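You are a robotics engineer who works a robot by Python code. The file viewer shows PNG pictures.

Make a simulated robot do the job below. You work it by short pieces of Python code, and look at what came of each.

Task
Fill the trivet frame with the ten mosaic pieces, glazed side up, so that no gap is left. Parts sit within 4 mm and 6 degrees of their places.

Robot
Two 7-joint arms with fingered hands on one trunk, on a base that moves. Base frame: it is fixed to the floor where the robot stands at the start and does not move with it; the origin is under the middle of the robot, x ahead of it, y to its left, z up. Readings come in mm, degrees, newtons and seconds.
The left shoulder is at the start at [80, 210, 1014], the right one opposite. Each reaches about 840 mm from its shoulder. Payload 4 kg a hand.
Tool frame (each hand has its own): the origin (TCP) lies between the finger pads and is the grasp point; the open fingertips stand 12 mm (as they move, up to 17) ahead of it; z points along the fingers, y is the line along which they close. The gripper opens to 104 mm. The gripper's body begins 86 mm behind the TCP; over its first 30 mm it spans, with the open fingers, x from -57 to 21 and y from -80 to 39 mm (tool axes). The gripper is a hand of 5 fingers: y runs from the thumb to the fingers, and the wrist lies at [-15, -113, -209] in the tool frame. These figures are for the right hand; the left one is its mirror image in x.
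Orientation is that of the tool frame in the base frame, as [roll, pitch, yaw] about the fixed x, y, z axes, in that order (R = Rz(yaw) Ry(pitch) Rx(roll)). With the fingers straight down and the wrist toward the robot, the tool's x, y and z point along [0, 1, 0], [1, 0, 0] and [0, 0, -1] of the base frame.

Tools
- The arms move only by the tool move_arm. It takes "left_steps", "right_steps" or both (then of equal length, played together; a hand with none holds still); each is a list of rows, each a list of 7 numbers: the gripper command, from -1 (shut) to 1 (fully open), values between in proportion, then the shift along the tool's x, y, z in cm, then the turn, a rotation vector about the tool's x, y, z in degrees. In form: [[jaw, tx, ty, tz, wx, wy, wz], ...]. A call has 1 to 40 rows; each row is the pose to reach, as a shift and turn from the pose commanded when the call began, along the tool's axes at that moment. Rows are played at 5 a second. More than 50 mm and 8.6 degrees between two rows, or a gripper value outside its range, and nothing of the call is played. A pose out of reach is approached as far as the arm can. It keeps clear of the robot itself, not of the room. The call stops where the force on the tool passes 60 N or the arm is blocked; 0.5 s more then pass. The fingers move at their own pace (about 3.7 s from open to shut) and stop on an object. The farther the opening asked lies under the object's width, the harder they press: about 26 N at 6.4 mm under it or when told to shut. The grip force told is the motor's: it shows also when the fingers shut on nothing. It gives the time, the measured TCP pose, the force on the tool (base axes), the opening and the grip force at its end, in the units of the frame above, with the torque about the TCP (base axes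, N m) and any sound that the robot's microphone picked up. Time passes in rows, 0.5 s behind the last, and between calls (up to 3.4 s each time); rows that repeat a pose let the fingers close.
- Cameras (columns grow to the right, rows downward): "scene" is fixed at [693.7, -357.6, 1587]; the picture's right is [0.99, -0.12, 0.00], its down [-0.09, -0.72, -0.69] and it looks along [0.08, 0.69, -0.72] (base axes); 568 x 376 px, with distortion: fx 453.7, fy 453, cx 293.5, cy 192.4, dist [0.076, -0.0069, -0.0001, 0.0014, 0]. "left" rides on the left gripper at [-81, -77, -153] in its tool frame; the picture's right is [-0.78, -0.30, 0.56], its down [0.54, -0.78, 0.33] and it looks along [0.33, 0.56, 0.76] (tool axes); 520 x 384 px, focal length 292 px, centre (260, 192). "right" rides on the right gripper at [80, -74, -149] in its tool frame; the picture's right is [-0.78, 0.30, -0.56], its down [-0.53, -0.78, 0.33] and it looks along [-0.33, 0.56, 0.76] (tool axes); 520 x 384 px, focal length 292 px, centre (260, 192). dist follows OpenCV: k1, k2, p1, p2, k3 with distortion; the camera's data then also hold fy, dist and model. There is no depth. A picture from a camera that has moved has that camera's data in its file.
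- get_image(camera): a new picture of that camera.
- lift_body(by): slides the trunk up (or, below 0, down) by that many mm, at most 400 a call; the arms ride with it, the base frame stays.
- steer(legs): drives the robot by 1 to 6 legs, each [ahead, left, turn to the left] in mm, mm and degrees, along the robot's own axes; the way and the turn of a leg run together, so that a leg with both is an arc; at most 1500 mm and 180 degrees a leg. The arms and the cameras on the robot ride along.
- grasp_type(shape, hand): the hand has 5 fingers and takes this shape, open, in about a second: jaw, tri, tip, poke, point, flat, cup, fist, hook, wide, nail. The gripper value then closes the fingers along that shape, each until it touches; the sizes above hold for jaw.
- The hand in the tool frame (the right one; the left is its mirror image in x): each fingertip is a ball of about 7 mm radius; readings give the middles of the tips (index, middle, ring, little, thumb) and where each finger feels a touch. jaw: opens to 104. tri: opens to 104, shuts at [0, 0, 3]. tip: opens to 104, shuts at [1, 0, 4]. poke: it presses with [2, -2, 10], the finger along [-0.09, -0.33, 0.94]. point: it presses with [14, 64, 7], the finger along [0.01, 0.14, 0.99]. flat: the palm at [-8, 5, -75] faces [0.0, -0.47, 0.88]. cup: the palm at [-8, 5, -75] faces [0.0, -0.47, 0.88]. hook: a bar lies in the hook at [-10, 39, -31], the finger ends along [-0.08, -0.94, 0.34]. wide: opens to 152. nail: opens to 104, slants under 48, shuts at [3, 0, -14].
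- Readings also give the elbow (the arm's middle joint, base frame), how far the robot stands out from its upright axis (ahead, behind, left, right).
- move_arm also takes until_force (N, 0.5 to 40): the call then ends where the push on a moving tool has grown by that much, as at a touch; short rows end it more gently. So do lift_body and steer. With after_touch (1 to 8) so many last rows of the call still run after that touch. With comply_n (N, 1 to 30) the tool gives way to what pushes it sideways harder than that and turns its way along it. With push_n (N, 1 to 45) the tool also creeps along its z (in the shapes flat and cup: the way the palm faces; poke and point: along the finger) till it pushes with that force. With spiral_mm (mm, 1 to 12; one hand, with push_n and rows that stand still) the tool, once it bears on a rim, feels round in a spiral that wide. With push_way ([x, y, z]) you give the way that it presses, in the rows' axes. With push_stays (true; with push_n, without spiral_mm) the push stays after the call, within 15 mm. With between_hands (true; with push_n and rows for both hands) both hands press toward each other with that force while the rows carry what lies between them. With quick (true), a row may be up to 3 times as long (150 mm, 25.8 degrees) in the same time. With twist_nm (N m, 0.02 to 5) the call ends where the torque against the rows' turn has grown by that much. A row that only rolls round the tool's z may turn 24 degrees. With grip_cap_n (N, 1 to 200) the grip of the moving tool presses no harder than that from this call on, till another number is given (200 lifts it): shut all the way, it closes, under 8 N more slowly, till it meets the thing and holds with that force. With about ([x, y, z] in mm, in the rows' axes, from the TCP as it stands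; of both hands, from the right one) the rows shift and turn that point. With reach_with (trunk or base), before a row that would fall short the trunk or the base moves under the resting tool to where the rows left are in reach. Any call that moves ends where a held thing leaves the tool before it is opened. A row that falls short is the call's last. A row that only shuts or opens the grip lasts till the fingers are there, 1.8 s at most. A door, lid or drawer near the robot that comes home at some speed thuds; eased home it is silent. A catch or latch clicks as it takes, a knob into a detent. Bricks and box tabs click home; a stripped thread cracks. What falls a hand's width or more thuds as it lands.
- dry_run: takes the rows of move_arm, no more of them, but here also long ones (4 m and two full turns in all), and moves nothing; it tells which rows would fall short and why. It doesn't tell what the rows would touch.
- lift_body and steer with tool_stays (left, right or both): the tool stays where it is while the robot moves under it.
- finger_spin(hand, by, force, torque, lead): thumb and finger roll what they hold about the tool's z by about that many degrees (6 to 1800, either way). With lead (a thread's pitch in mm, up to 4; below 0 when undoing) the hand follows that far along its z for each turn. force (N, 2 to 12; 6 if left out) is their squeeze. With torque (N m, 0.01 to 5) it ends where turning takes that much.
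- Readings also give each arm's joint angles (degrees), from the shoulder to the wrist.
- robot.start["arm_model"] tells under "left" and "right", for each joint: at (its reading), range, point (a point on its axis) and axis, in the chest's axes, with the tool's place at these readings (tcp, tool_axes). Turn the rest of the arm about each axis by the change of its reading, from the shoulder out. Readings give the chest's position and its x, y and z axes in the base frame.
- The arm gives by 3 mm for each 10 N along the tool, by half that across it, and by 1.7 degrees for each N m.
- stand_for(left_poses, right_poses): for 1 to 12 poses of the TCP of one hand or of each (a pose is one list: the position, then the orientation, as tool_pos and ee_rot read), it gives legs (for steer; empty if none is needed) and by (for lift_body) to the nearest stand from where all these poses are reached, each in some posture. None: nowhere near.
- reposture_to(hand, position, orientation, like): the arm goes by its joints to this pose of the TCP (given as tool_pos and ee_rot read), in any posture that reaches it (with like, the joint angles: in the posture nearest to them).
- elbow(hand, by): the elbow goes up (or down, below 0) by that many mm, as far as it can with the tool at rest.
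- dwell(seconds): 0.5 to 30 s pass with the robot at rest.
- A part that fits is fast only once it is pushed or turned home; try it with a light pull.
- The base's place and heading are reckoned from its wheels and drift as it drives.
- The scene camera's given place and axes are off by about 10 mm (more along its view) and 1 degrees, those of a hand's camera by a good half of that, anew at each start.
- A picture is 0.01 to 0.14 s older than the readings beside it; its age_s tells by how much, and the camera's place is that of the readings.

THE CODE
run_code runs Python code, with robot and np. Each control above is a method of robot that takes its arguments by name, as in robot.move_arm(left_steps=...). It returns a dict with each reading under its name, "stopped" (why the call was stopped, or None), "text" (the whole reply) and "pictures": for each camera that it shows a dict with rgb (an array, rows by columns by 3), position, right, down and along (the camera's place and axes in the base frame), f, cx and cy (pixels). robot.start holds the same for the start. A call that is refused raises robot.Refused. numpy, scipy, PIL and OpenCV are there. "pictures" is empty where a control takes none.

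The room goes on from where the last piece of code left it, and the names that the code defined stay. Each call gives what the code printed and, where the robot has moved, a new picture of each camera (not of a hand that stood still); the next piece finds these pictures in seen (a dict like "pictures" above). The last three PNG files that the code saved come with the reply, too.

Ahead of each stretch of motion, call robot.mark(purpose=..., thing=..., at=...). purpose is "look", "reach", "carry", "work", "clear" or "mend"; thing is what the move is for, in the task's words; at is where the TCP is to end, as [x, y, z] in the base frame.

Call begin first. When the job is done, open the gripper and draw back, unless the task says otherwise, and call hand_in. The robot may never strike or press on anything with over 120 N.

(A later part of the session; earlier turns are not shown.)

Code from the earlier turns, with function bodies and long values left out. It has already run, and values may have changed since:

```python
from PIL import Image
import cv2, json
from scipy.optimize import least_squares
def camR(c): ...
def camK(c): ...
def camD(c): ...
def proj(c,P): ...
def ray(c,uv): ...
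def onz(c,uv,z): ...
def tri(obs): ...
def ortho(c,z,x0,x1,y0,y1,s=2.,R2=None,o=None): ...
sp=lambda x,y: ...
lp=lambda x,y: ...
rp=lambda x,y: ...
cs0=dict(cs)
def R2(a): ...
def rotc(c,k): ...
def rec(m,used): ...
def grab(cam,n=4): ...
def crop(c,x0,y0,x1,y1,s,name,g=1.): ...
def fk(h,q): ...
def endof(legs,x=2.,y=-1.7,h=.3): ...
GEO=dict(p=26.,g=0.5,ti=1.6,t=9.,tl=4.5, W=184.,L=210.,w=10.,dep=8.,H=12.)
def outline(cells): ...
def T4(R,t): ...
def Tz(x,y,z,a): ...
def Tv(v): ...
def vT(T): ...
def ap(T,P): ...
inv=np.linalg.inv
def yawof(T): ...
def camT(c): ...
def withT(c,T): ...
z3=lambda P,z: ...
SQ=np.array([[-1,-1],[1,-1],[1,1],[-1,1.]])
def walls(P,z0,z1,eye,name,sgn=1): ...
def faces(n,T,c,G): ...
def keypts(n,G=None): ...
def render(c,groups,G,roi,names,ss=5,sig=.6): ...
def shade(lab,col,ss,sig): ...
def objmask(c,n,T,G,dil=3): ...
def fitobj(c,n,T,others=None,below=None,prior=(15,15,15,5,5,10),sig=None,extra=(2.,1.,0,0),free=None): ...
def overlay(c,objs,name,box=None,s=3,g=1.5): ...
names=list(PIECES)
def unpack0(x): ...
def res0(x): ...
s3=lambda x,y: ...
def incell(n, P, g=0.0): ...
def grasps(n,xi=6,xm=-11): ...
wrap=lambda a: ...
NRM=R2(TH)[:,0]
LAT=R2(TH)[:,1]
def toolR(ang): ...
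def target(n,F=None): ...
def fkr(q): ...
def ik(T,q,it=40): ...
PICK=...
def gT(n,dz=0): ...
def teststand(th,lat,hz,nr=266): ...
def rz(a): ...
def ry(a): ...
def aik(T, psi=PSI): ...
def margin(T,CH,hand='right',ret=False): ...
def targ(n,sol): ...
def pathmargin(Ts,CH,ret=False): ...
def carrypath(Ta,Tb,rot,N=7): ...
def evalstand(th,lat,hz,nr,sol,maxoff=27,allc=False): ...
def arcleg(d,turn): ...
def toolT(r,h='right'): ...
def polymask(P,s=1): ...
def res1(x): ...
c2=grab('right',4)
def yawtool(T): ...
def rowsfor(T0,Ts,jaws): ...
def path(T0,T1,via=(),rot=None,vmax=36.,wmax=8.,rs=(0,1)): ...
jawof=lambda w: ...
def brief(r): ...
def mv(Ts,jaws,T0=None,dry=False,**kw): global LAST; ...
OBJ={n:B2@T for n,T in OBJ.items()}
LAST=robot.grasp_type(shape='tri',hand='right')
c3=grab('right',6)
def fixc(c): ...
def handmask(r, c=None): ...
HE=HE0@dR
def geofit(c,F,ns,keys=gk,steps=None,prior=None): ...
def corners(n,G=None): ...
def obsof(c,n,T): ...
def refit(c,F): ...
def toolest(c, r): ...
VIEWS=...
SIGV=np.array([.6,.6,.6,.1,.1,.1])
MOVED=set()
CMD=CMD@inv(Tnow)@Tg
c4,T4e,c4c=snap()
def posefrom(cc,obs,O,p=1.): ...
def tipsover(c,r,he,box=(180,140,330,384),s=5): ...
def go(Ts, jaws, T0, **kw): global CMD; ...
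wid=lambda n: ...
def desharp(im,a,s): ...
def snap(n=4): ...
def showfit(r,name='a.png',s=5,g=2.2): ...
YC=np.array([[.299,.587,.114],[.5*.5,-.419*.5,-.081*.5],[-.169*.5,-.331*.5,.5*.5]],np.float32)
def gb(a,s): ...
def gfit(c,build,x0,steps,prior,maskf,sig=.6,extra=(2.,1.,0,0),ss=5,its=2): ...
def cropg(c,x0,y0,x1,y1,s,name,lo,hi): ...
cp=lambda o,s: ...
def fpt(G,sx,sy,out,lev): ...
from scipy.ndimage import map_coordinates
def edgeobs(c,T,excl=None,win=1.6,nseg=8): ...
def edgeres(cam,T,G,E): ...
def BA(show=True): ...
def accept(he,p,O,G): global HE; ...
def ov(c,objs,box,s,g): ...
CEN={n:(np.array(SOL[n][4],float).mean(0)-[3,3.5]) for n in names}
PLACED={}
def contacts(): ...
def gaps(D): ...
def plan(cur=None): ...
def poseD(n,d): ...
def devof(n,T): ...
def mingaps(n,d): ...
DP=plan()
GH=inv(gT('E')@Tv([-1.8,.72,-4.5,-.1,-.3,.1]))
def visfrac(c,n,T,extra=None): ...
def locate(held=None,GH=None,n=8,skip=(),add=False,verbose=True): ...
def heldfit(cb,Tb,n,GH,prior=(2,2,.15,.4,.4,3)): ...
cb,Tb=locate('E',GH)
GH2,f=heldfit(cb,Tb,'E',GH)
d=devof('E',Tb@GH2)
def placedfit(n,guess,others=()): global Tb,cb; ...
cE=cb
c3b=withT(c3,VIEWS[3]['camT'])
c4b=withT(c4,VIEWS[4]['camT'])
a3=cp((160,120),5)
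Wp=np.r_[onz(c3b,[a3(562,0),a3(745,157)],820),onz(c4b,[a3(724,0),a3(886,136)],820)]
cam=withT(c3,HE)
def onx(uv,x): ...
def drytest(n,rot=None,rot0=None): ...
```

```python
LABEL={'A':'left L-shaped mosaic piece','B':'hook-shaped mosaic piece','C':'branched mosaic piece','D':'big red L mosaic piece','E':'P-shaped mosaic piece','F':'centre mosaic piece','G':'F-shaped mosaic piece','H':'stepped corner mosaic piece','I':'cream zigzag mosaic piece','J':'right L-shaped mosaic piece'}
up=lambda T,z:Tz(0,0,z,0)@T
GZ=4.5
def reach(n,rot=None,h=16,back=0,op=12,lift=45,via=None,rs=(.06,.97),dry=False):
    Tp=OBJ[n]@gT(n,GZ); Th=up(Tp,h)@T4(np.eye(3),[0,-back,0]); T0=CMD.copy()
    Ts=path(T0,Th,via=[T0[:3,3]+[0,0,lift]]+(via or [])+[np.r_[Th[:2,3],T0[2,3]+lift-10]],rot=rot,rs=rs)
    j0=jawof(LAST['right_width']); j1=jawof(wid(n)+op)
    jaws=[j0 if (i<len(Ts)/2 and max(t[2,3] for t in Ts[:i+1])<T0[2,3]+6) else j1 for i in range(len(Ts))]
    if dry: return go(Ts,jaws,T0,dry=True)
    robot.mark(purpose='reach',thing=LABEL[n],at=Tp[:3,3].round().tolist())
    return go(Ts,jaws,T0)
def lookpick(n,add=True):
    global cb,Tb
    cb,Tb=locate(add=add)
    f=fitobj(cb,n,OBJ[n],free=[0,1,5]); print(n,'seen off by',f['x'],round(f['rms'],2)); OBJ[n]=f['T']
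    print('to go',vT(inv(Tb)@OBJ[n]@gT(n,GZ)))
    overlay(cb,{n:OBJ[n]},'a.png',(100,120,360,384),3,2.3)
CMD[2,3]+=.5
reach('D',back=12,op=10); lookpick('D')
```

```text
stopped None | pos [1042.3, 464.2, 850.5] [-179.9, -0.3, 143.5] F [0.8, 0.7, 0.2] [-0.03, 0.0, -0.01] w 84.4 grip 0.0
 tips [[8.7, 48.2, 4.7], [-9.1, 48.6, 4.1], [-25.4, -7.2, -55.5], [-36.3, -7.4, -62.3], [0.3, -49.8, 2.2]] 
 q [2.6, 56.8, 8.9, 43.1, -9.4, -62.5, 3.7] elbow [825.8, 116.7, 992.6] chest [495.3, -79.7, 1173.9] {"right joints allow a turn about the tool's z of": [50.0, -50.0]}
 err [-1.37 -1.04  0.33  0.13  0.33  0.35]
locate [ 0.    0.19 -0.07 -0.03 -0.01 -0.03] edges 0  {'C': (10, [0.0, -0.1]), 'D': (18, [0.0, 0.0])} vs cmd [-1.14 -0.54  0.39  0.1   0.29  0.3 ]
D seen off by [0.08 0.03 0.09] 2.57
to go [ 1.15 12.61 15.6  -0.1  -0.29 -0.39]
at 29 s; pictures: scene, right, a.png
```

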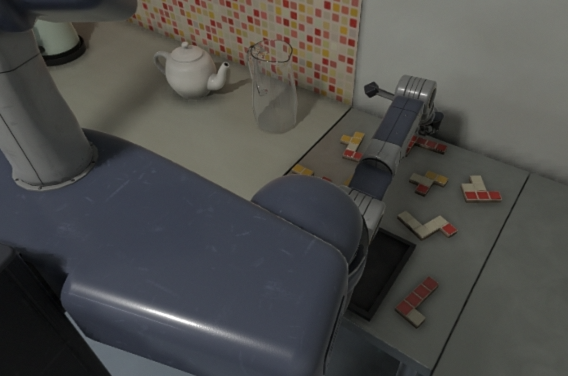

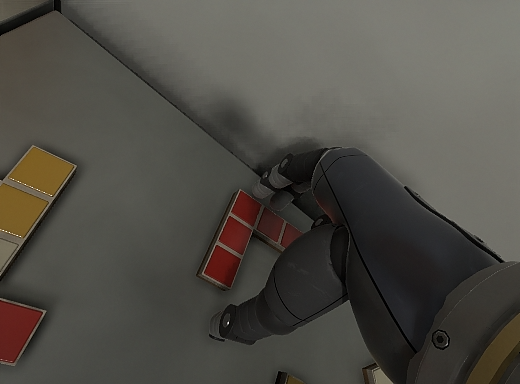

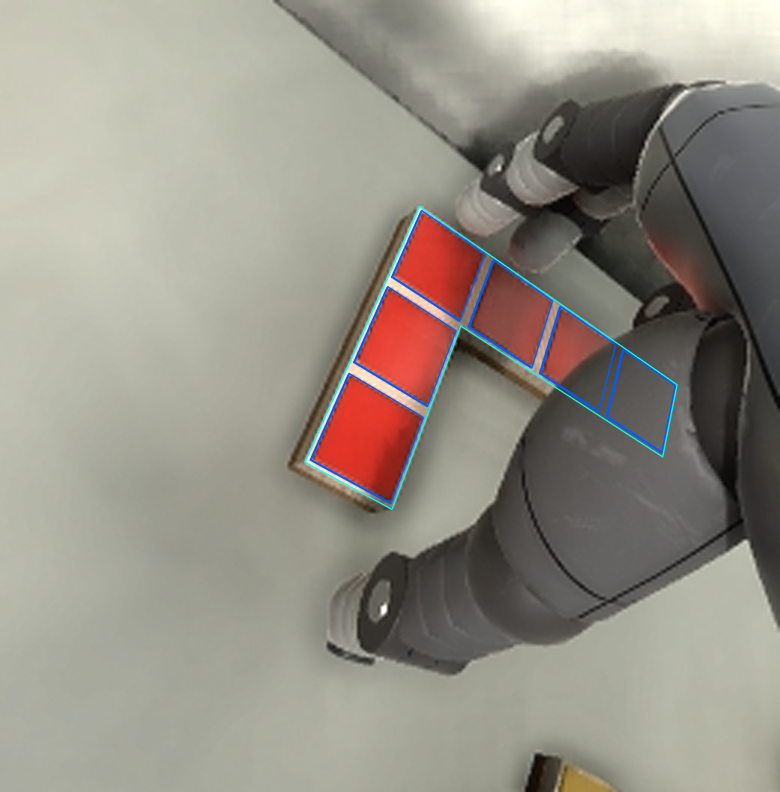

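```python
def afterpinch(n):
    global cb,Tb,GH
    cb,Tb=locate(skip=(n,))
    f=fitobj(cb,n,OBJ[n],free=[0,1,5]); print(n,'shifted by',f['x'],round(f['rms'],2)); GH=HE@f['Tc']
    f6=fitobj(cb,n,f['T'],prior=(3,3,3,3,3,3),extra=(1,0,0)); print('free',f6['x'],'in hand',vT(inv(gT(n))@inv(GH)))
    overlay(cb,{n:f['T']},'a.png',(100,120,360,384),3,2.3)
def pinch(n,short=0.,guard=False,dz=0):
    Tp=OBJ[n]@gT(n,GZ+dz)@T4(np.eye(3),[0,.5-short,0]); jo=jawof(LAST['right_width']); jc=jawof(wid(n)-8)
    Ts=path(Tb,Tp,via=[np.r_[Tp[:2,3],Tb[2,3]-1]],vmax=4.5 if guard else 9,wmax=2)
    if guard:
        r=go(Ts,jo,Tb,until_force=2.5)
        if r['stopped']: return
        go([Tp],jc,Tp,grip_cap_n=12)
    else: go(Ts+[Tp,Tp],[jo]*(len(Ts)+1)+[jc],Tb,grip_cap_n=12)
    afterpinch(n)
pinch('D',short=1.8,guard=True,dz=-.3)
```

```text
stopped None | pos [1048.3, 474.5, 834.2] [-179.9, 0.0, 144.1] F [-0.2, 0.0, 0.4] [-0.04, 0.02, 0.0] w 84.4 grip 0.2
 tips [[8.7, 48.2, 4.7], [-9.1, 48.6, 4.1], [-25.4, -7.2, -55.5], [-36.3, -7.4, -62.3], [0.3, -49.8, 2.2]] 
 q [3.2, 58.6, 8.5, 36.5, -9.8, -57.8, 4.0] elbow [829.9, 120.9, 998.7] chest [495.3, -79.6, 1173.9] {"right joints allow a turn about the tool's z of": [40.0, -40.0]}
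 err [-0.15  0.07  0.34  0.13  0.03 -0.16]
stopped None | pos [1046.6, 474.2, 833.7] [-179.9, 0.0, 144.1] F [0.3, -0.5, 0.3] [-0.02, 0.04, 0.01] w 71.8 grip 11.8
 tips [[8.3, 40.3, 3.5], [-9.1, 41.5, 3.9], [-24.7, -7.4, -60.5], [-36.3, -8.6, -67.1], [-0.1, -44.2, 2.8]] 
 q [3.1, 58.7, 8.5, 36.4, -9.8, -57.8, 4.1] elbow [829.9, 120.9, 998.7] chest [495.3, -79.5, 1173.9] {'left_mean force': [0.22, 0.02, -0.03], 'right_mean force': [0.08, 0.04, -0.24], 'right_touch': [[6.9, 35.9, 4.0], [-9.1, 36.0, 4.2], None, None, [-0.2, -38.6, 2.7]], "right joints allow a turn about the tool's z of": [40.0, -40.0]}
 err [ 1.05 -1.18  0.84  0.13  0.03 -0.16]
locate [0. 0. 0. 0. 0. 0.] edges 0  {} vs cmd [-0.46 -1.15  0.92  0.21  0.24  0.16]
D shifted by [-2.25 -0.02  1.1 ] 2.6
free [-0.51  0.37  0.76  0.4   0.43 -0.14] in hand [ 0.9   0.75 -3.68  0.11 -0.04  0.96]
at 32 s; pictures: scene, right, a.png
```

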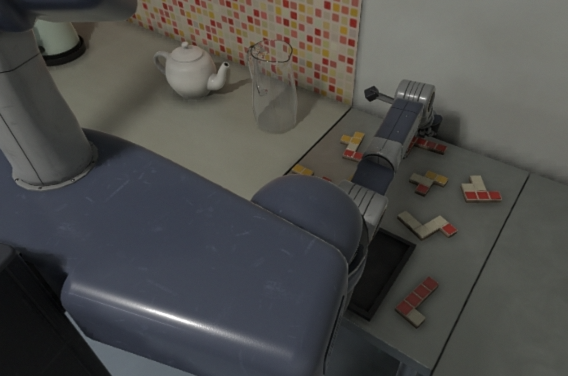

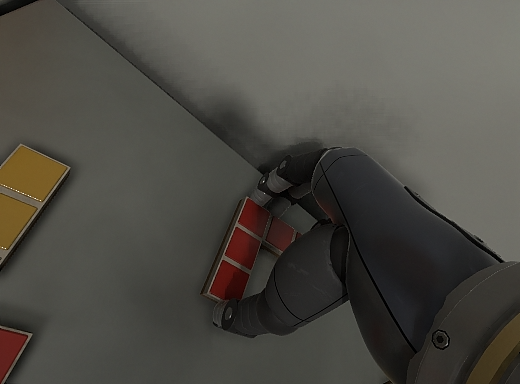

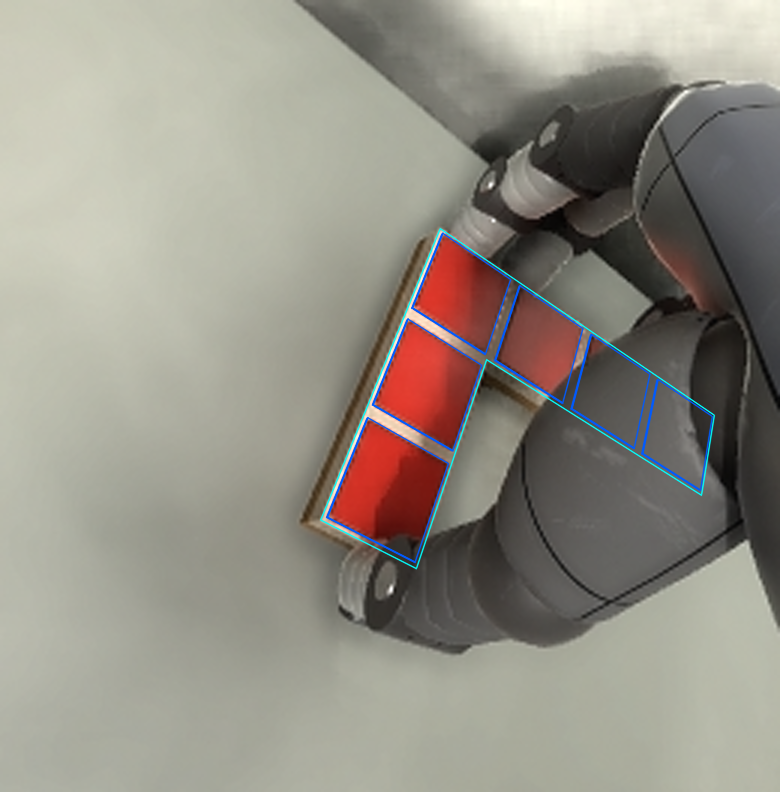

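```python
def carry(n,rot=None,h=15,lift=48,via=None,rs=(.07,.95),dry=False,v0=(0,0)):
    global DP
    DP=plan(); Tf=poseD(n,DP[n])@inv(GH); Th=up(Tf,h); T0=CMD.copy()
    Ts=path(T0,Th,via=[T0[:3,3]+[*v0,lift]]+(via or [])+[Th[:3,3]+[0,0,22]],rot=rot,rs=rs)
    if dry: return go(Ts,jawof(wid(n)-8),T0,dry=True)
    MOVED.add(n); robot.mark(purpose='carry',thing=LABEL[n],at=up(Tf,6)[:3,3].round().tolist())
    return go(Ts,jawof(wid(n)-8),T0)
def lookplace(n,add=False,box=(40,90,360,384)):
    global cb,Tb,GH2,dnow
    cb,Tb=locate(n,GH,add=add,n=12)
    G6,f=heldfit(cb,Tb,n,GH,prior=(3,3,3,4,4,4)); print('   free',devof(n,Tb@G6))
    GH2,f=heldfit(cb,Tb,n,GH); dnow=devof(n,Tb@GH2); print('   dev',dnow,'want',DP[n],mingaps(n,dnow[[0,1,5]]),'tcp z',Tb[2,3].round(1))
    overlay(cb,{**{k:OBJ[k] for k in ['frame']+list(PLACED)},n:Tb@GH2},'a.png',box,4,3)
carry('D',v0=-10*NRM); lookplace('D',add=True)
```

```text
stopped None | pos [731.1, 148.7, 855.5] [-179.8, 0.0, -131.2] F [-0.3, 0.2, 0.2] [0.0, -0.01, -0.01] w 70.5 grip 11.7
 tips [[8.4, 41.8, 3.7], [-9.1, 41.5, 3.9], [-25.7, -3.9, -65.3], [-37.3, -6.0, -69.5], [0.5, -43.4, 3.1]] 
 q [1.8, -0.1, 4.2, 126.1, 39.6, -112.2, -59.3] elbow [708.9, -114.6, 870.5] chest [493.9, -80.7, 1173.2] {'right_touch': [[8.8, 36.1, 3.8], [-9.4, 35.7, 4.1], None, None, [0.4, -39.0, 2.5]], "right joints allow a turn about the tool's z of": [110.0, 0.0]}
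 err [0.32 0.61 0.61 0.07 0.08 0.27]
locate [ 0.07 -0.   -0.31 -0.01 -0.09  0.02] edges 8 0.31 {} vs cmd [-0.24  1.34  0.92  0.08  0.01  0.26]
held: change [-0.67  0.7   0.53  2.21 -0.26 -0.32] rms 1.74 in hand [ 0.25  1.32 -2.46  0.35 -2.26  0.63]
   free [-1.01  1.48 14.59  0.18  2.22 -0.59]
held: change [-0.59  0.54  0.4   1.17  0.28 -0.53] rms 1.71 in hand [ 0.32  1.15 -2.83 -0.18 -1.21  0.43]
   dev [-0.85  1.55 14.46 -0.36  1.18 -0.79] want [-0.63  0.91  0.  ] {'rim-x': 0.1, 'rim+y': -0.3, 'E+x': 2.4} tcp z 855.2
at 36 s; pictures: scene, right, a.png
```

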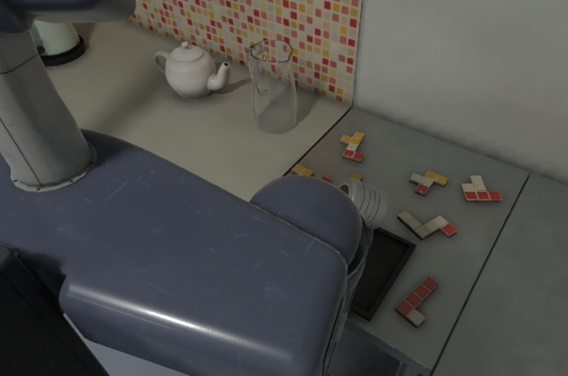

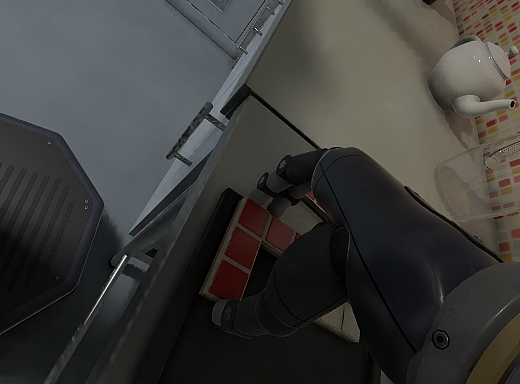

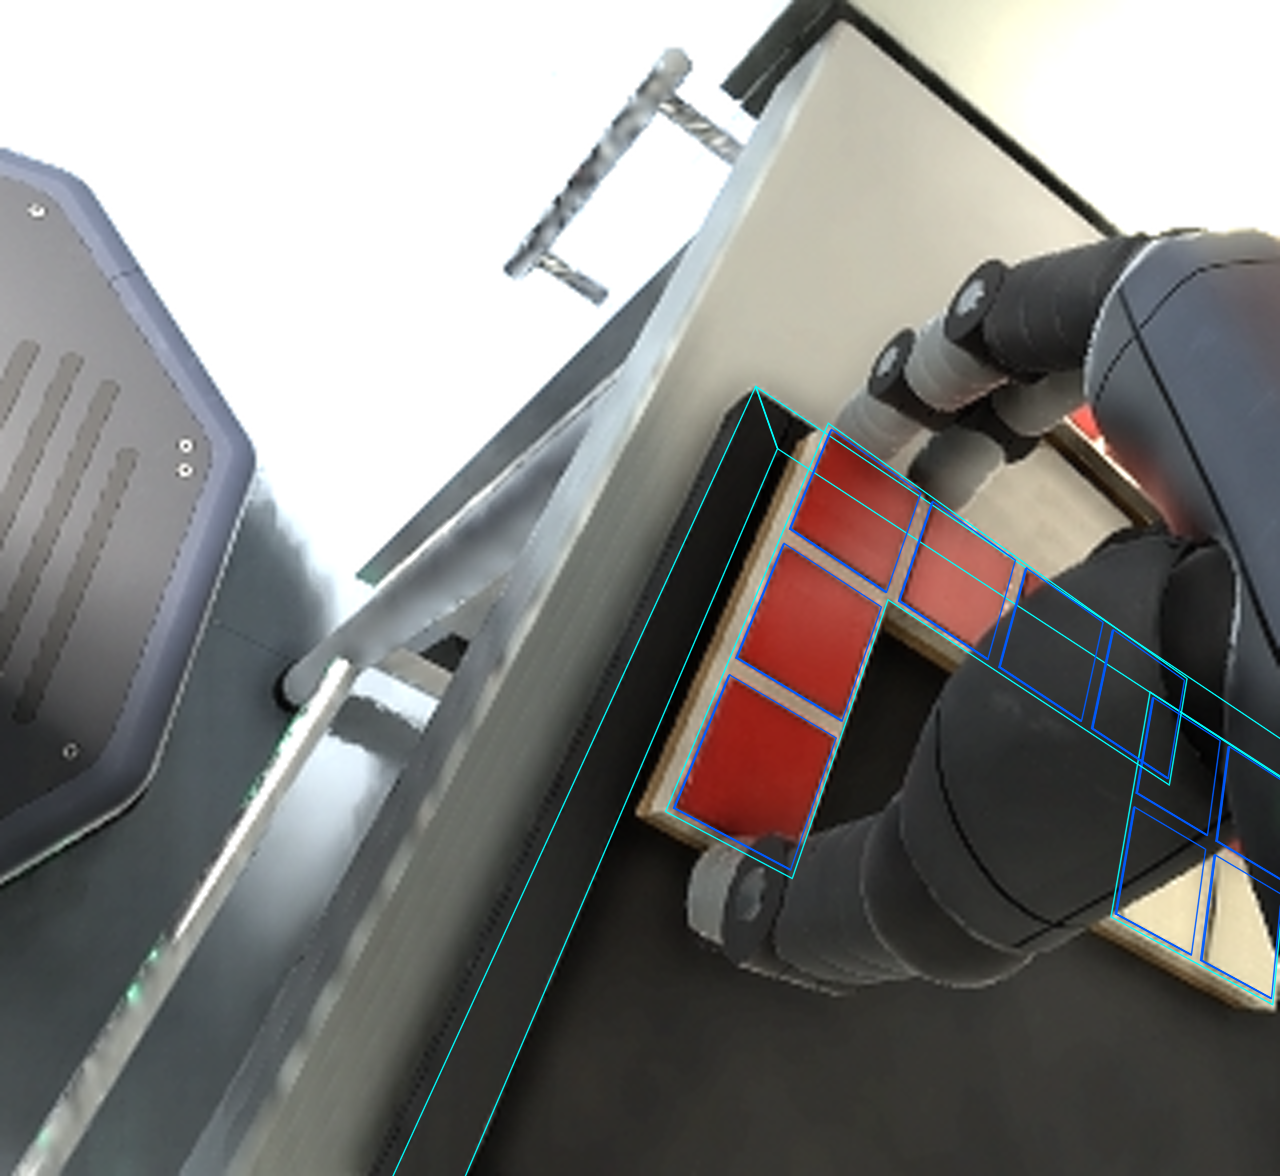

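```python
def posefit(cb,Tb,held=None,G=None,objs=None,prior=(1.5,1.5,.5,.1,.1,.15)):
    cm=dict(cb)
    if held: cm['hand']=cb['hand']|objmask(cb,held,Tb@G,GEO,2)
    O={k:OBJ[k] for k in ['frame']+list(PLACED)}; use=objs or list(O)
    cam=lambda x:withT(cm,Tb@Tv(x)@HE)
    r=gfit(cm,lambda x:(cam(x),[O],GEO),np.zeros(6),[.25,.25,.25,.12,.12,.15],prior,lambda x,d:np.any([objmask(cam(x),k,O[k],GEO,d) for k in use],0),.35,extra=(1,0,0))
    print('posefit',use,r['x'],r['sd'],round(r['rms'],2)); return Tb@Tv(r['x']),r
Tb2,r=posefit(cb,Tb,'D',GH2,['E']); Tb2,r=posefit(cb,Tb,'D',GH2,['frame'])
cb2=withT(cb,Tb2@HE)
box=(190,170,270,250)
cropg(cb,*box,10,'tmp.jpg',0,45)
Image.fromarray(np.concatenate([np.array(Image.open('tmp.jpg')),ov(cb,{'frame':OBJ['frame']},box,10,5)],1)).save('b.png')
print(devof('D',Tb2@GH2))
```

```text
posefit ['E'] [ 1.57  0.51 -0.23 -0.01 -0.04  0.03] [0.12 0.16 0.14 0.07 0.04 0.07] 7.08
posefit ['frame'] [-0.27  0.97  0.13 -0.02 -0.05 -0.48] [0.05 0.2  0.14 0.09 0.06 0.05] 1.65
[-0.65  2.68 14.34 -0.35  1.13 -0.3 ]
at 36 s; pictures: b.png
```

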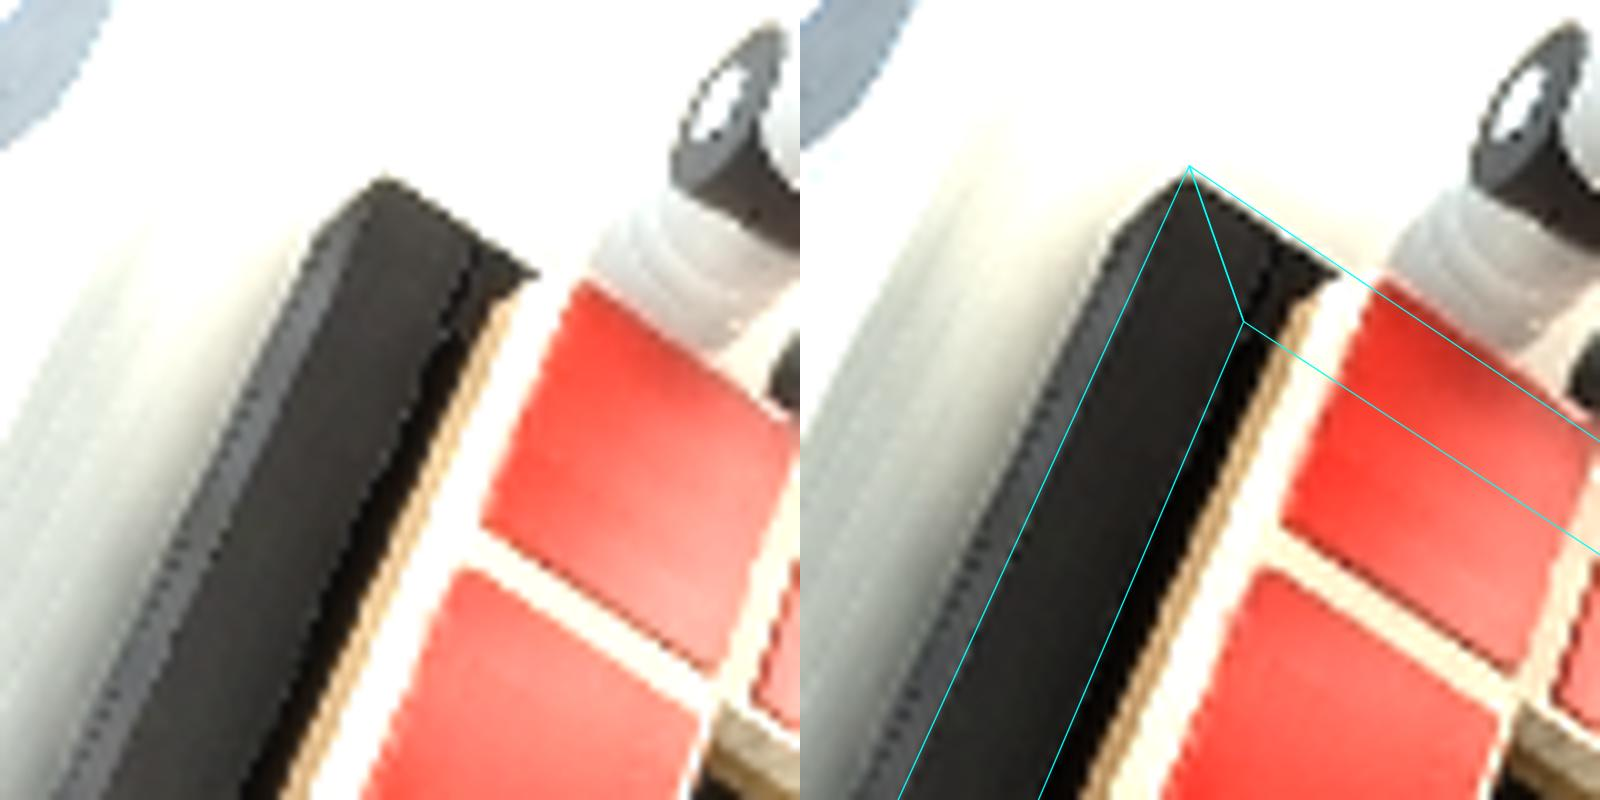

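```python
import inspect
def edgeobs(c,T,excl=None,win=1.6,nseg=14):
    G=GEO; eye=ap(inv(T),c['position']); Yl=c['rgb'].astype(np.float32)@YC[0]; bad=c.get('hand',np.zeros(Yl.shape,bool)).copy()
    if excl is not None: bad|=cv2.dilate(excl.astype(np.uint8),np.ones((5,5),np.uint8))>0
    out=[]
    for i in range(4):
        s0,s1=SQ[i],SQ[(i+1)%4]; nrm=(s0+s1)/2
        for o in (0,1):
            a=fpt(G,*s0,o,0); vis=(eye[:2]-a[:2])@nrm>0; lev=0
            A,B=fpt(G,*s0,o,lev),fpt(G,*s1,o,lev)
            for k in range(nseg):
                t=np.linspace(.008+.984*k/nseg,.008+.984*(k+1)/nseg,40)[:,None]; P=ap(T,A+(B-A)*t)
                if ((P-c['position'])@c['along']).min()<20: continue
                uv=proj(c,P); ok=(uv>6).all(1)&(uv[:,0]<Yl.shape[1]-7)&(uv[:,1]<Yl.shape[0]-7); uv=uv[ok]
                if len(uv)<12: continue
                ii=np.round(uv).astype(int); uv=uv[~bad[ii[:,1],ii[:,0]]]
                if len(uv)<12: continue
                d=uv[-1]-uv[0]; d/=np.linalg.norm(d); nn=np.array([d[1],-d[0]])
                if (proj(c,ap(T,(A+(B-A)*t[20])+np.r_[nrm,0]))-proj(c,P[20]))@nn<0: nn=-nn
                if o and vis and (proj(c,P[20]-[0,0,G['H']])-proj(c,P[20]))@nn<win+2.2: continue
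                so=np.arange(-win-2,win+2.01,.1); Q=uv[:,None]+so[None,:,None]*nn
                pr=map_coordinates(Yl,[Q[...,1],Q[...,0]],order=1).mean(0); gr=np.gradient(pr,so); gr=cv2.GaussianBlur(gr[None],(0,0),2)[0]
                if o and vis: gr=np.abs(gr)
                sel=np.abs(so)<=win; j=np.argmax(np.where(sel,gr,-1e9))
                if abs(so[j])>win-.15 or gr[j]<1.0: continue
                out.append((i,o,lev,uv.mean(0)+so[j]*nn,so[j],gr[j]))
    return out
im=np.clip(c2['rgb']*2.,0,255).astype(np.uint8); im=cv2.resize(im[130:,230:],None,fx=4,fy=4,interpolation=cv2.INTER_CUBIC)
BODY=polymask([(309,190),(313,165),(325,146),(355,145),(410,185),(500,257),(520,258),(520,384),(392,384),(376,365),(360,340),(345,301),(322,317),(300,332),(280,339),(262,331),(254,300),(264,288),(274,256),(290,238),(310,227),(315,214),(322,212)])
cs_,_=cv2.findContours(cv2.resize(BODY[130:,230:].astype(np.uint8),None,fx=4,fy=4,interpolation=cv2.INTER_NEAREST),cv2.RETR_LIST,cv2.CHAIN_APPROX_NONE); cv2.drawContours(im,cs_,-1,(0,255,0),1); Image.fromarray(im).save('b.png')
cb,Tb=locate('D',GH2,n=12)
cm=dict(cb,hand=cb['hand']|objmask(cb,'D',Tb@GH2,GEO,3))
E=edgeobs(cm,OBJ['frame'],win=1.3); print([(e[0],e[1],round(e[4],1)) for e in E]); VIEWS[-1]['E']=E
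def multifit(n,cams,T,prior=(4,4,4,3,3,3),its=2):
    C=T4(np.eye(3),keypts(n).mean(0)); pr=np.array(prior,float); tot=np.zeros(6)
    for it in range(its):
        Hs=np.diag(1/pr**2); b=-tot/pr**2
        for c,oth in cams:
            p1=np.array([1,1,1,1,1,1.]); f=fitobj(c,n,T,others={k:OBJ[k] for k in oth},prior=p1,extra=(1,0,0))
            if f is None: continue
            Hs+=f['H']; b+=(f['H']+np.diag(1/p1**2))@f['x']
        x=np.linalg.solve(Hs,b); tot+=x; T=T@C@Tv(x)@inv(C)
    return T
cE['hand']|=BODY
for pr in ((4,4,4,3,3,3),(4,4,4,.01,.01,3)): print(devof('E',multifit('E',[(cE,['frame']),(cm,['frame'])],OBJ['E'],pr,3)))
print(devof('D',Tb@GH2))
```

```text
locate [ 0.26  0.28 -0.63 -0.03 -0.05  0.09] edges 18 0.2 {} vs cmd [-0.06  1.63  0.6   0.06  0.04  0.33]
[(1, 0, np.float64(-0.1)), (2, 1, np.float64(0.0)), (3, 0, np.float64(-0.3)), (3, 0, np.float64(0.2)), (3, 0, np.float64(0.1)), (3, 0, np.float64(0.2)), (3, 0, np.float64(-0.2)), (3, 0, np.float64(0.0)), (3, 0, np.float64(-0.3)), (3, 0, np.float64(-0.1)), (3, 0, np.float64(-0.4)), (3, 1, np.float64(0.0)), (3, 1, np.float64(0.0)), (3, 1, np.float64(0.0)), (3, 1, np.float64(0.0)), (3, 1, np.float64(0.1)), (3, 1, np.float64(0.3)), (3, 1, np.float64(0.0))]
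[-0.07 -0.1   2.09 -0.22  0.56  0.23]
[ 0.24  0.24  1.5  -0.01  0.    0.14]
[-1.01  1.82 14.77 -0.34  1.21 -0.85]
at 36 s; pictures: b.png
```

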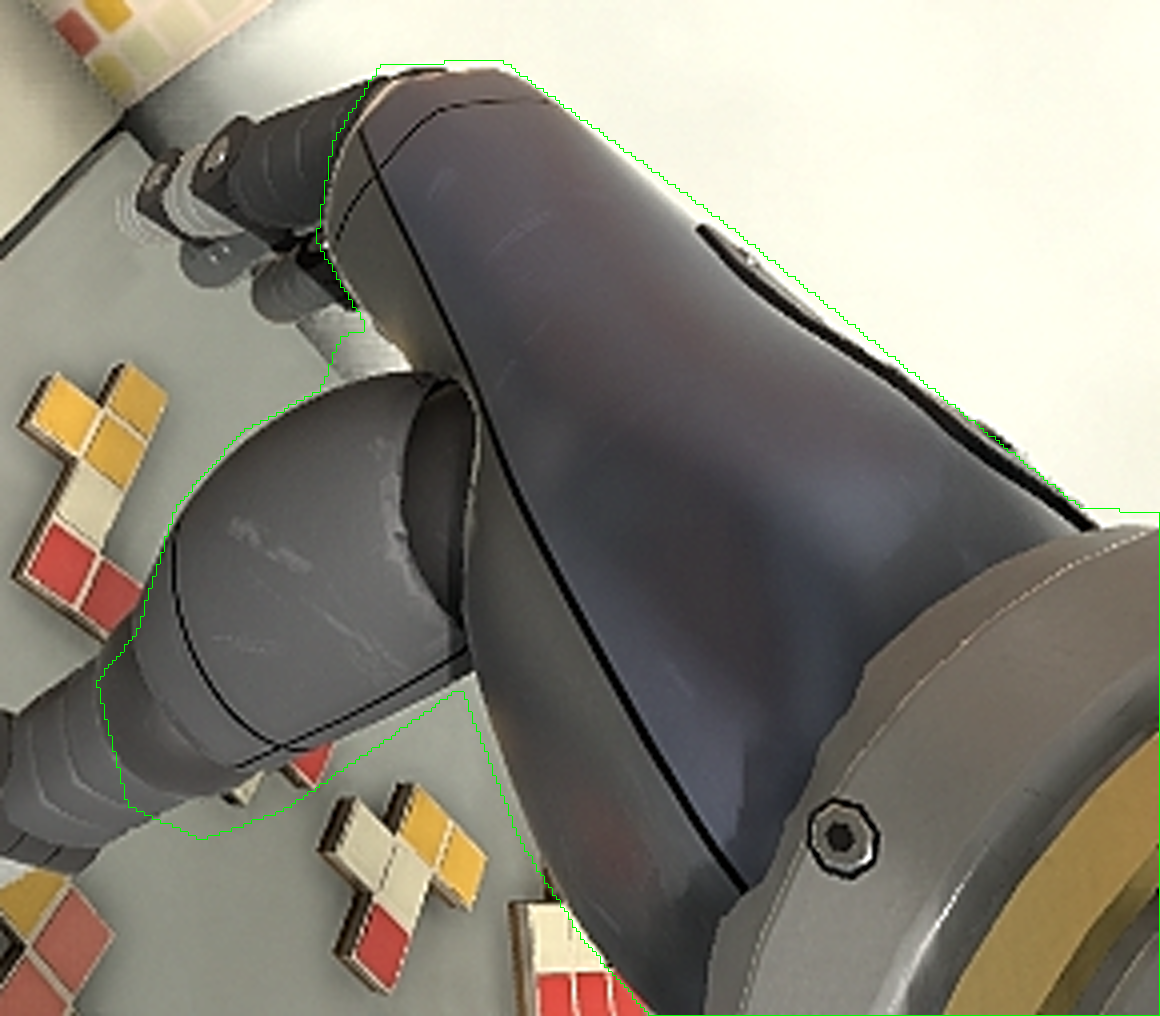

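```python
GEO['dep']=6.8; PLACED['E']=np.array([.24,.24,.14]); OBJ['E']=poseD('E',PLACED['E'])
def lower(n,want=None,zend=3.5,tiltf=.7,zmid=11.5):
    global cb,Tb,CMD
    want=DP[n] if want is None else np.array(want,float)
    d=devof(n,Tb@GH2); c=OBJ['frame']@Tz(*(CEN[n]*GEO['p']),GEO['t']-GEO['dep'],0)
    at=lambda z,s=1.:c@Tv(np.r_[d[:2]+(want[:2]-d[:2])*s,z,d[3:5]*(1-tiltf*s),d[5]+(want[2]-d[5])*s])@inv(Tv(d))@inv(c)@Tb
    zm=min(zmid,d[2]); Ts=[at((d[2]*2+zm)/3,.7),at((d[2]+zm*2)/3),at(zm)]+[at(z) for z in np.arange(zm-1.2,zend-.6,-1.2)]
    r=go(Ts,jawof(wid(n)-8),Tb,until_force=2.0)
    lookplace(n)
    if r['stopped']: CMD[2,3]=Tb[2,3]
DP=plan(); print(DP['D']); GH=GH2
lower('D',want=[-.4,.65,0])
```

```text
[-0.7   0.83 -0.05]
stopped stopped in row 10 (right hand): the force on the tool changed by as much as was asked; the commanded pose now lies on the row's line, as far along as the tool got | pos [732.4, 147.9, 847.8] [179.9, 0.6, -130.3] F [0.4, 1.0, 0.2] [0.01, 0.03, -0.06] w 69.1 grip 11.2
 tips [[7.4, 41.0, 3.5], [-9.1, 41.5, 3.9], [-25.7, -3.9, -65.3], [-37.3, -6.0, -69.5], [0.7, -43.8, 3.0]] 
 q [2.1, -1.9, 4.5, 125.5, 39.7, -110.5, -62.1] elbow [705.5, -124.8, 871.2] chest [493.9, -80.9, 1173.2] {'right_touch': [[9.5, 35.4, 3.5], [-9.0, 35.9, 5.0], None, None, [-0.5, -39.1, 3.1]], "right joints allow a turn about the tool's z of": [120.0, 0.0], 'stopped in row 10 (right hand)': "the force on the tool changed by as much as was asked; the commanded pose now lies on the row's line, as far along as the tool got"}
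 err [ 0.86 -1.05 -2.82 -0.04  0.28 -0.11]
locate [-1.1   0.36 -0.84 -0.01 -0.01  0.01] edges 11 0.04 {} vs cmd [-0.3   1.15 -2.51  0.    0.24  0.23]
held: change [-0.33 -0.4   0.58 -0.39  0.19  0.01] rms 1.61 in hand [ 0.71  1.47 -2.34 -0.38 -0.82  0.45]
   free [ 0.18 -0.11  6.74 -0.23  0.17  0.11]
held: change [-0.06 -0.61  0.06 -0.23  0.08  0.07] rms 1.6 in hand [ 0.94  1.23 -2.83 -0.26 -0.98  0.5 ]
   dev [ 0.38  0.16  6.23 -0.12  0.33  0.17] want [-0.7   0.83 -0.05] {'rim-x': 2.0, 'rim+y': 1.5, 'E+x': 1.1} tcp z 848.1
at 38 s; pictures: scene, right, a.png
```

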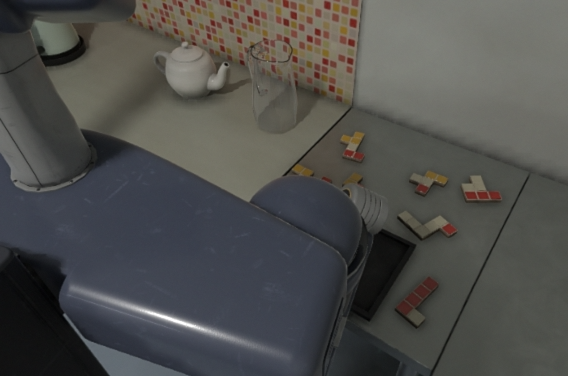

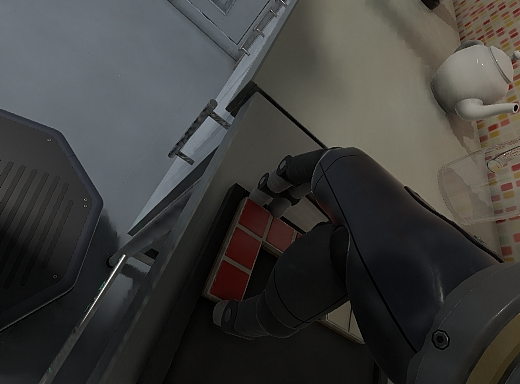

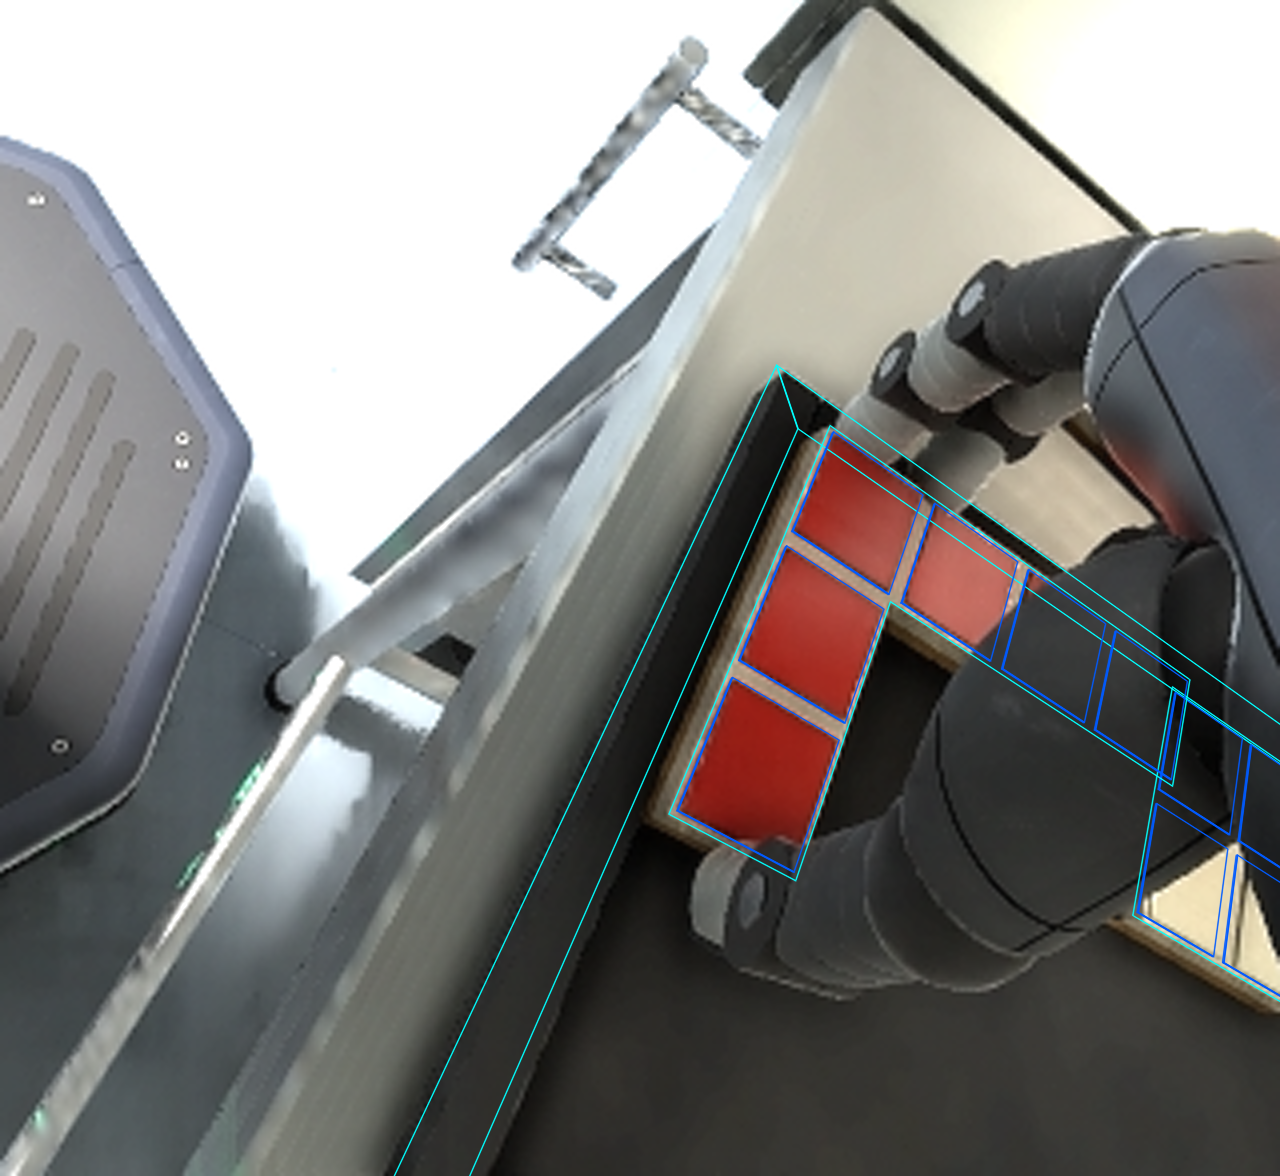

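```python
Tq=Tb@Tv([2.5,0,0,0,0,0])
Tb2,r=posefit(cb,Tq,'D',GH2,['E'],prior=(2,2,.3,.1,.1,.15)); Tb3,r=posefit(cb,Tq,'D',GH2,['frame'],prior=(2,2,.3,.1,.1,.15))
print(devof('D',Tb2@GH2),devof('D',Tb3@GH2), vT(inv(CMD)@Tb3))
box=(140,170,290,384)
cropg(cb,*box,5,'tmp.jpg',0,45)
Image.fromarray(np.concatenate([np.array(Image.open('tmp.jpg')),ov(withT(cb,Tb3@HE),{'frame':OBJ['frame']},box,5,5)],1)).save('b.png')
```

```text
posefit ['E'] [ 0.26 -0.2   0.21 -0.05 -0.05 -0.03] [0.21 0.14 0.17 0.08 0.06 0.07] 3.17
posefit ['frame'] [-0.67  0.25  0.41 -0.08 -0.14 -0.13] [0.06 0.15 0.14 0.09 0.06 0.06] 0.97
[-2.38 -0.01  6.01 -0.07  0.27  0.2 ] [-1.46  0.47  5.86 -0.05  0.19  0.29] [ 1.57  1.4   0.41 -0.07  0.1   0.11]
at 38 s; pictures: b.png
```

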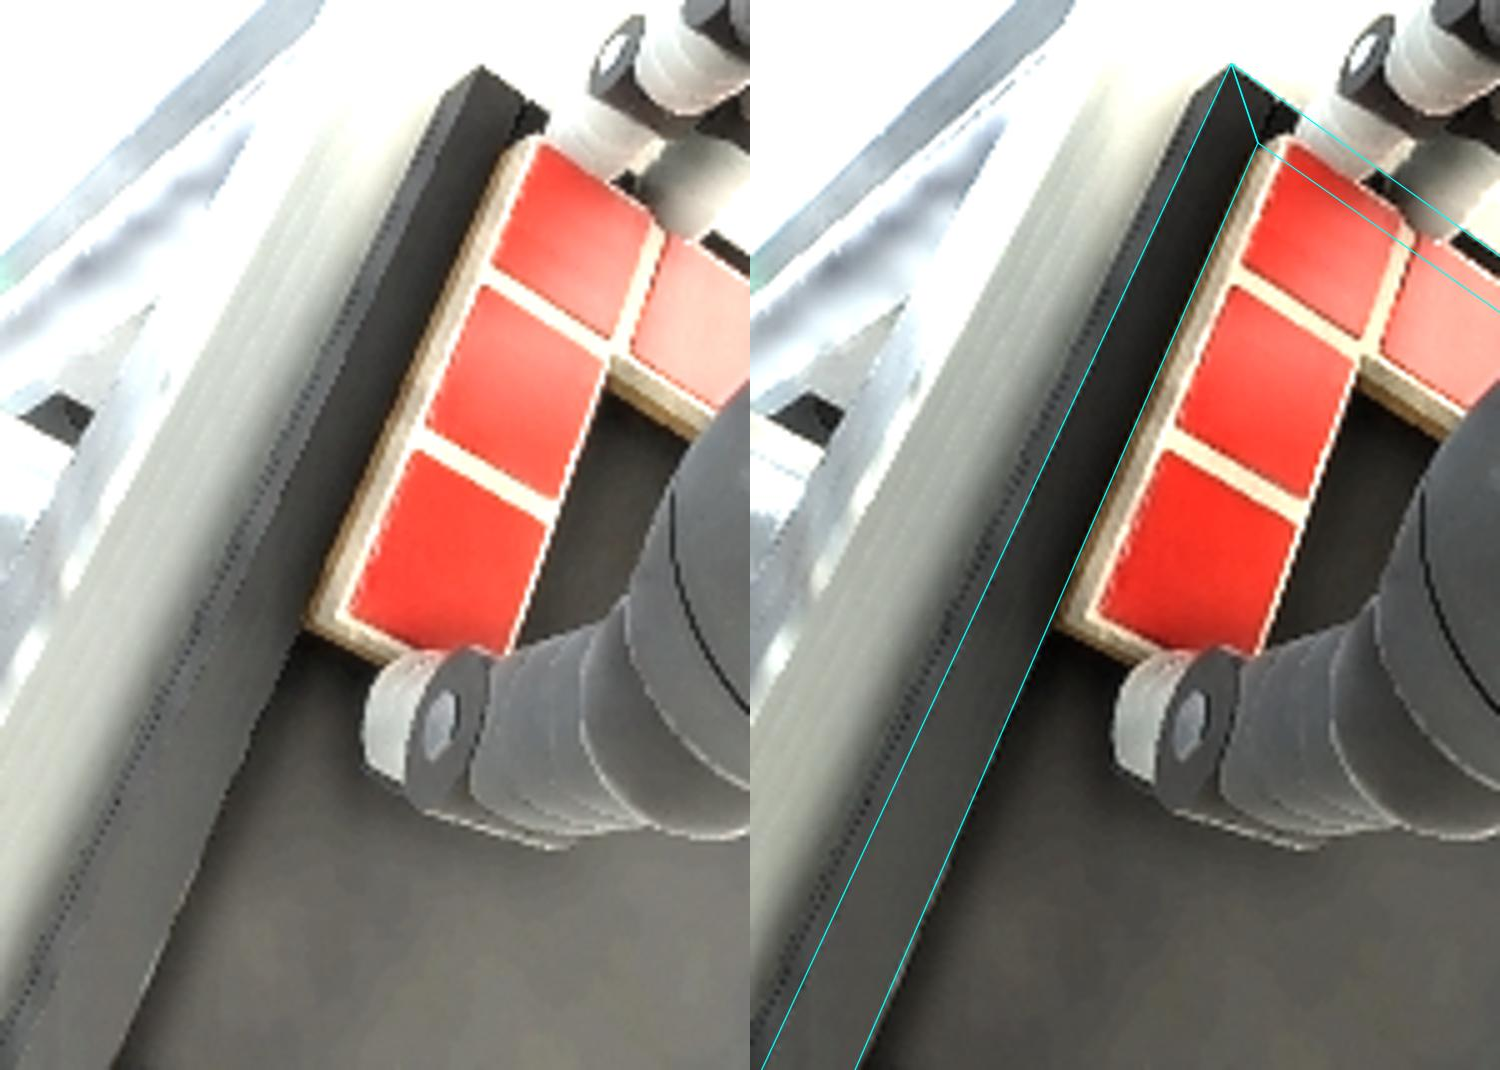

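```python
def edgesearch(cm,T,excl,rng=4.):
    G=GEO; F=OBJ['frame']; cam=withT(cm,T@HE); eye=ap(inv(F),cam['position'])
    Yl=gb(np.log(np.clip(cm['rgb']@YC[0],0,None)+4),.5); bad=cm['hand'].copy()
    if excl is not None: bad|=excl
    bad=cv2.dilate(bad.astype(np.uint8),np.ones((3,3),np.uint8))>0
    P=[];N=[]
    for i in range(4):
        nrm=(SQ[i]+SQ[(i+1)%4])/2
        for o in (0,1):
            A,B=fpt(G,*SQ[i],o,0),fpt(G,*SQ[(i+1)%4],o,0)
            if o and (eye[:2]-A[:2])@nrm>0: A,B=fpt(G,*SQ[i],o,1),fpt(G,*SQ[(i+1)%4],o,1)
            t=np.linspace(0,1,200)[:,None]; P.append(A+(B-A)*t); N.append(np.tile(np.r_[nrm,0],(200,1)))
    P=np.concatenate(P);N=np.concatenate(N); k=(ap(F,P)-cam['position'])@cam['along']>30; P,N=P[k],N[k]; sh=np.zeros(2)
    for ax in (0,1):
        k=N[:,ax]!=0; S_=[]; ds=np.arange(-rng,rng+.01,.2)
        for d in ds:
            Q=P[k].copy(); Q[:,ax]-=d; a=proj(cam,ap(F,Q+.5*N[k])); b=proj(cam,ap(F,Q-.5*N[k])); m=np.round((a+b)/2).astype(int)
            ok=(m>2).all(1)&(m[:,0]<517)&(m[:,1]<381); ok[ok]&=~bad[m[ok,1],m[ok,0]]
            g=map_coordinates(Yl,a[ok].T[::-1],order=1)-map_coordinates(Yl,b[ok].T[::-1],order=1)
            S_.append(np.tanh(g/.5).sum()-.15*d*d)
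        sh[ax]=ds[np.argmax(S_)]
    return F@Tz(*sh,0,0)@inv(F)@T,sh
def locate(held=None,GH=None,n=8,skip=(),add=False,verbose=True):
    c,T,cc=snap(n); cm=dict(cc)
    if held: cm['hand']=cc['hand']|objmask(cc,held,T@GH,GEO,3)
    obs={}; wt={}; Tb=T.copy(); inframe={k:OBJ[k] for k in list(PLACED)+['frame']}
    cand=[k for k in names if k!=held and k not in skip and (k not in MOVED or k in PLACED) and visfrac(cm,k,OBJ[k])>=4]
    def solve(E,x0=np.zeros(6)):
        def f(x):
            cam=withT(c,T@Tv(x)@HE)
            return np.concatenate([x/SIGV]+[(proj(cam,ap(OBJ[k],corners(k)[ok]))-uv[ok]).ravel()/wt[k] for k,(uv,ok) in obs.items()]+[edgeres(cam,OBJ['frame'],GEO,E)/.3])
        r=least_squares(f,x0,loss='soft_l1',f_scale=1.5); return T@Tv(r.x),r
    for k in cand:
        cam=withT(cm,Tb@HE); small=visfrac(cm,k,OBJ[k])<8
        f=fitobj(cam,k,OBJ[k],others=inframe if k in PLACED else None,prior=(4,4,.3,.1,.1,.3) if small else (4,4,2,.5,.5,2),extra=(2,1,0))
        if f is not None: obs[k]=obsof(cam,k,f['T']); wt[k]=(.4 if k in PLACED or not held else .7)*(1.5 if small else 1)
    Tb,r=solve([])
    ex=lambda:np.any([objmask(withT(cm,Tb@HE),k,OBJ[k],GEO,1) for k in PLACED],0) if PLACED else None
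    Tb,sh=edgesearch(cm,Tb,ex(),2.5 if obs else 4)
    for win in (1.4,1.1):
        E=edgeobs(withT(cm,Tb@HE),OBJ['frame'],ex(),win=win); Tb,r=solve(E,vT(inv(T)@Tb))
    cb=withT(cc,Tb@HE)
    if verbose: print('locate',r.x,'search',sh,'edges',{i:sum(e[0]==i for e in E) for i in range(4)},np.sqrt(np.mean(edgeres(cb,OBJ['frame'],GEO,E)**2)).round(2) if E else '',{k:(int(ok.sum()),(proj(cb,ap(OBJ[k],corners(k)[ok]))-uv[ok]).mean(0).round(1).tolist()) for k,(uv,ok) in obs.items() if ok.any()},'vs cmd',vT(inv(CMD)@Tb))
    if add: VIEWS.append(dict(T=T,obs={k:v for k,v in obs.items() if k not in MOVED},E=E,c=c,r=LAST))
    return cb,Tb
lookplace('D')
```

```text
locate [ 0.74  0.81 -0.11 -0.04  0.01  0.06] search [-0.8  0.2] edges {0: 0, 1: 0, 2: 3, 3: 11} 0.19 {} vs cmd [ 1.58  1.6   0.73 -0.03  0.25  0.28]
held: change [-0.05 -0.57  0.1  -0.22  0.14  0.1 ] rms 1.53 in hand [ 0.91  1.23 -2.77 -0.32 -0.99  0.53]
   free [-1.48  0.62  5.51 -0.15  0.36  0.15]
held: change [ 0.02 -0.66 -0.01 -0.11 -0.1   0.13] rms 1.54 in hand [ 1.    1.18 -2.9  -0.08 -1.1   0.56]
   dev [-1.39  0.68  5.4   0.09  0.46  0.18] want [-0.7   0.83 -0.05] {'rim-x': 0.2, 'rim+y': 0.9, 'E+x': 2.8} tcp z 847.4
at 38 s; pictures: a.png
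```

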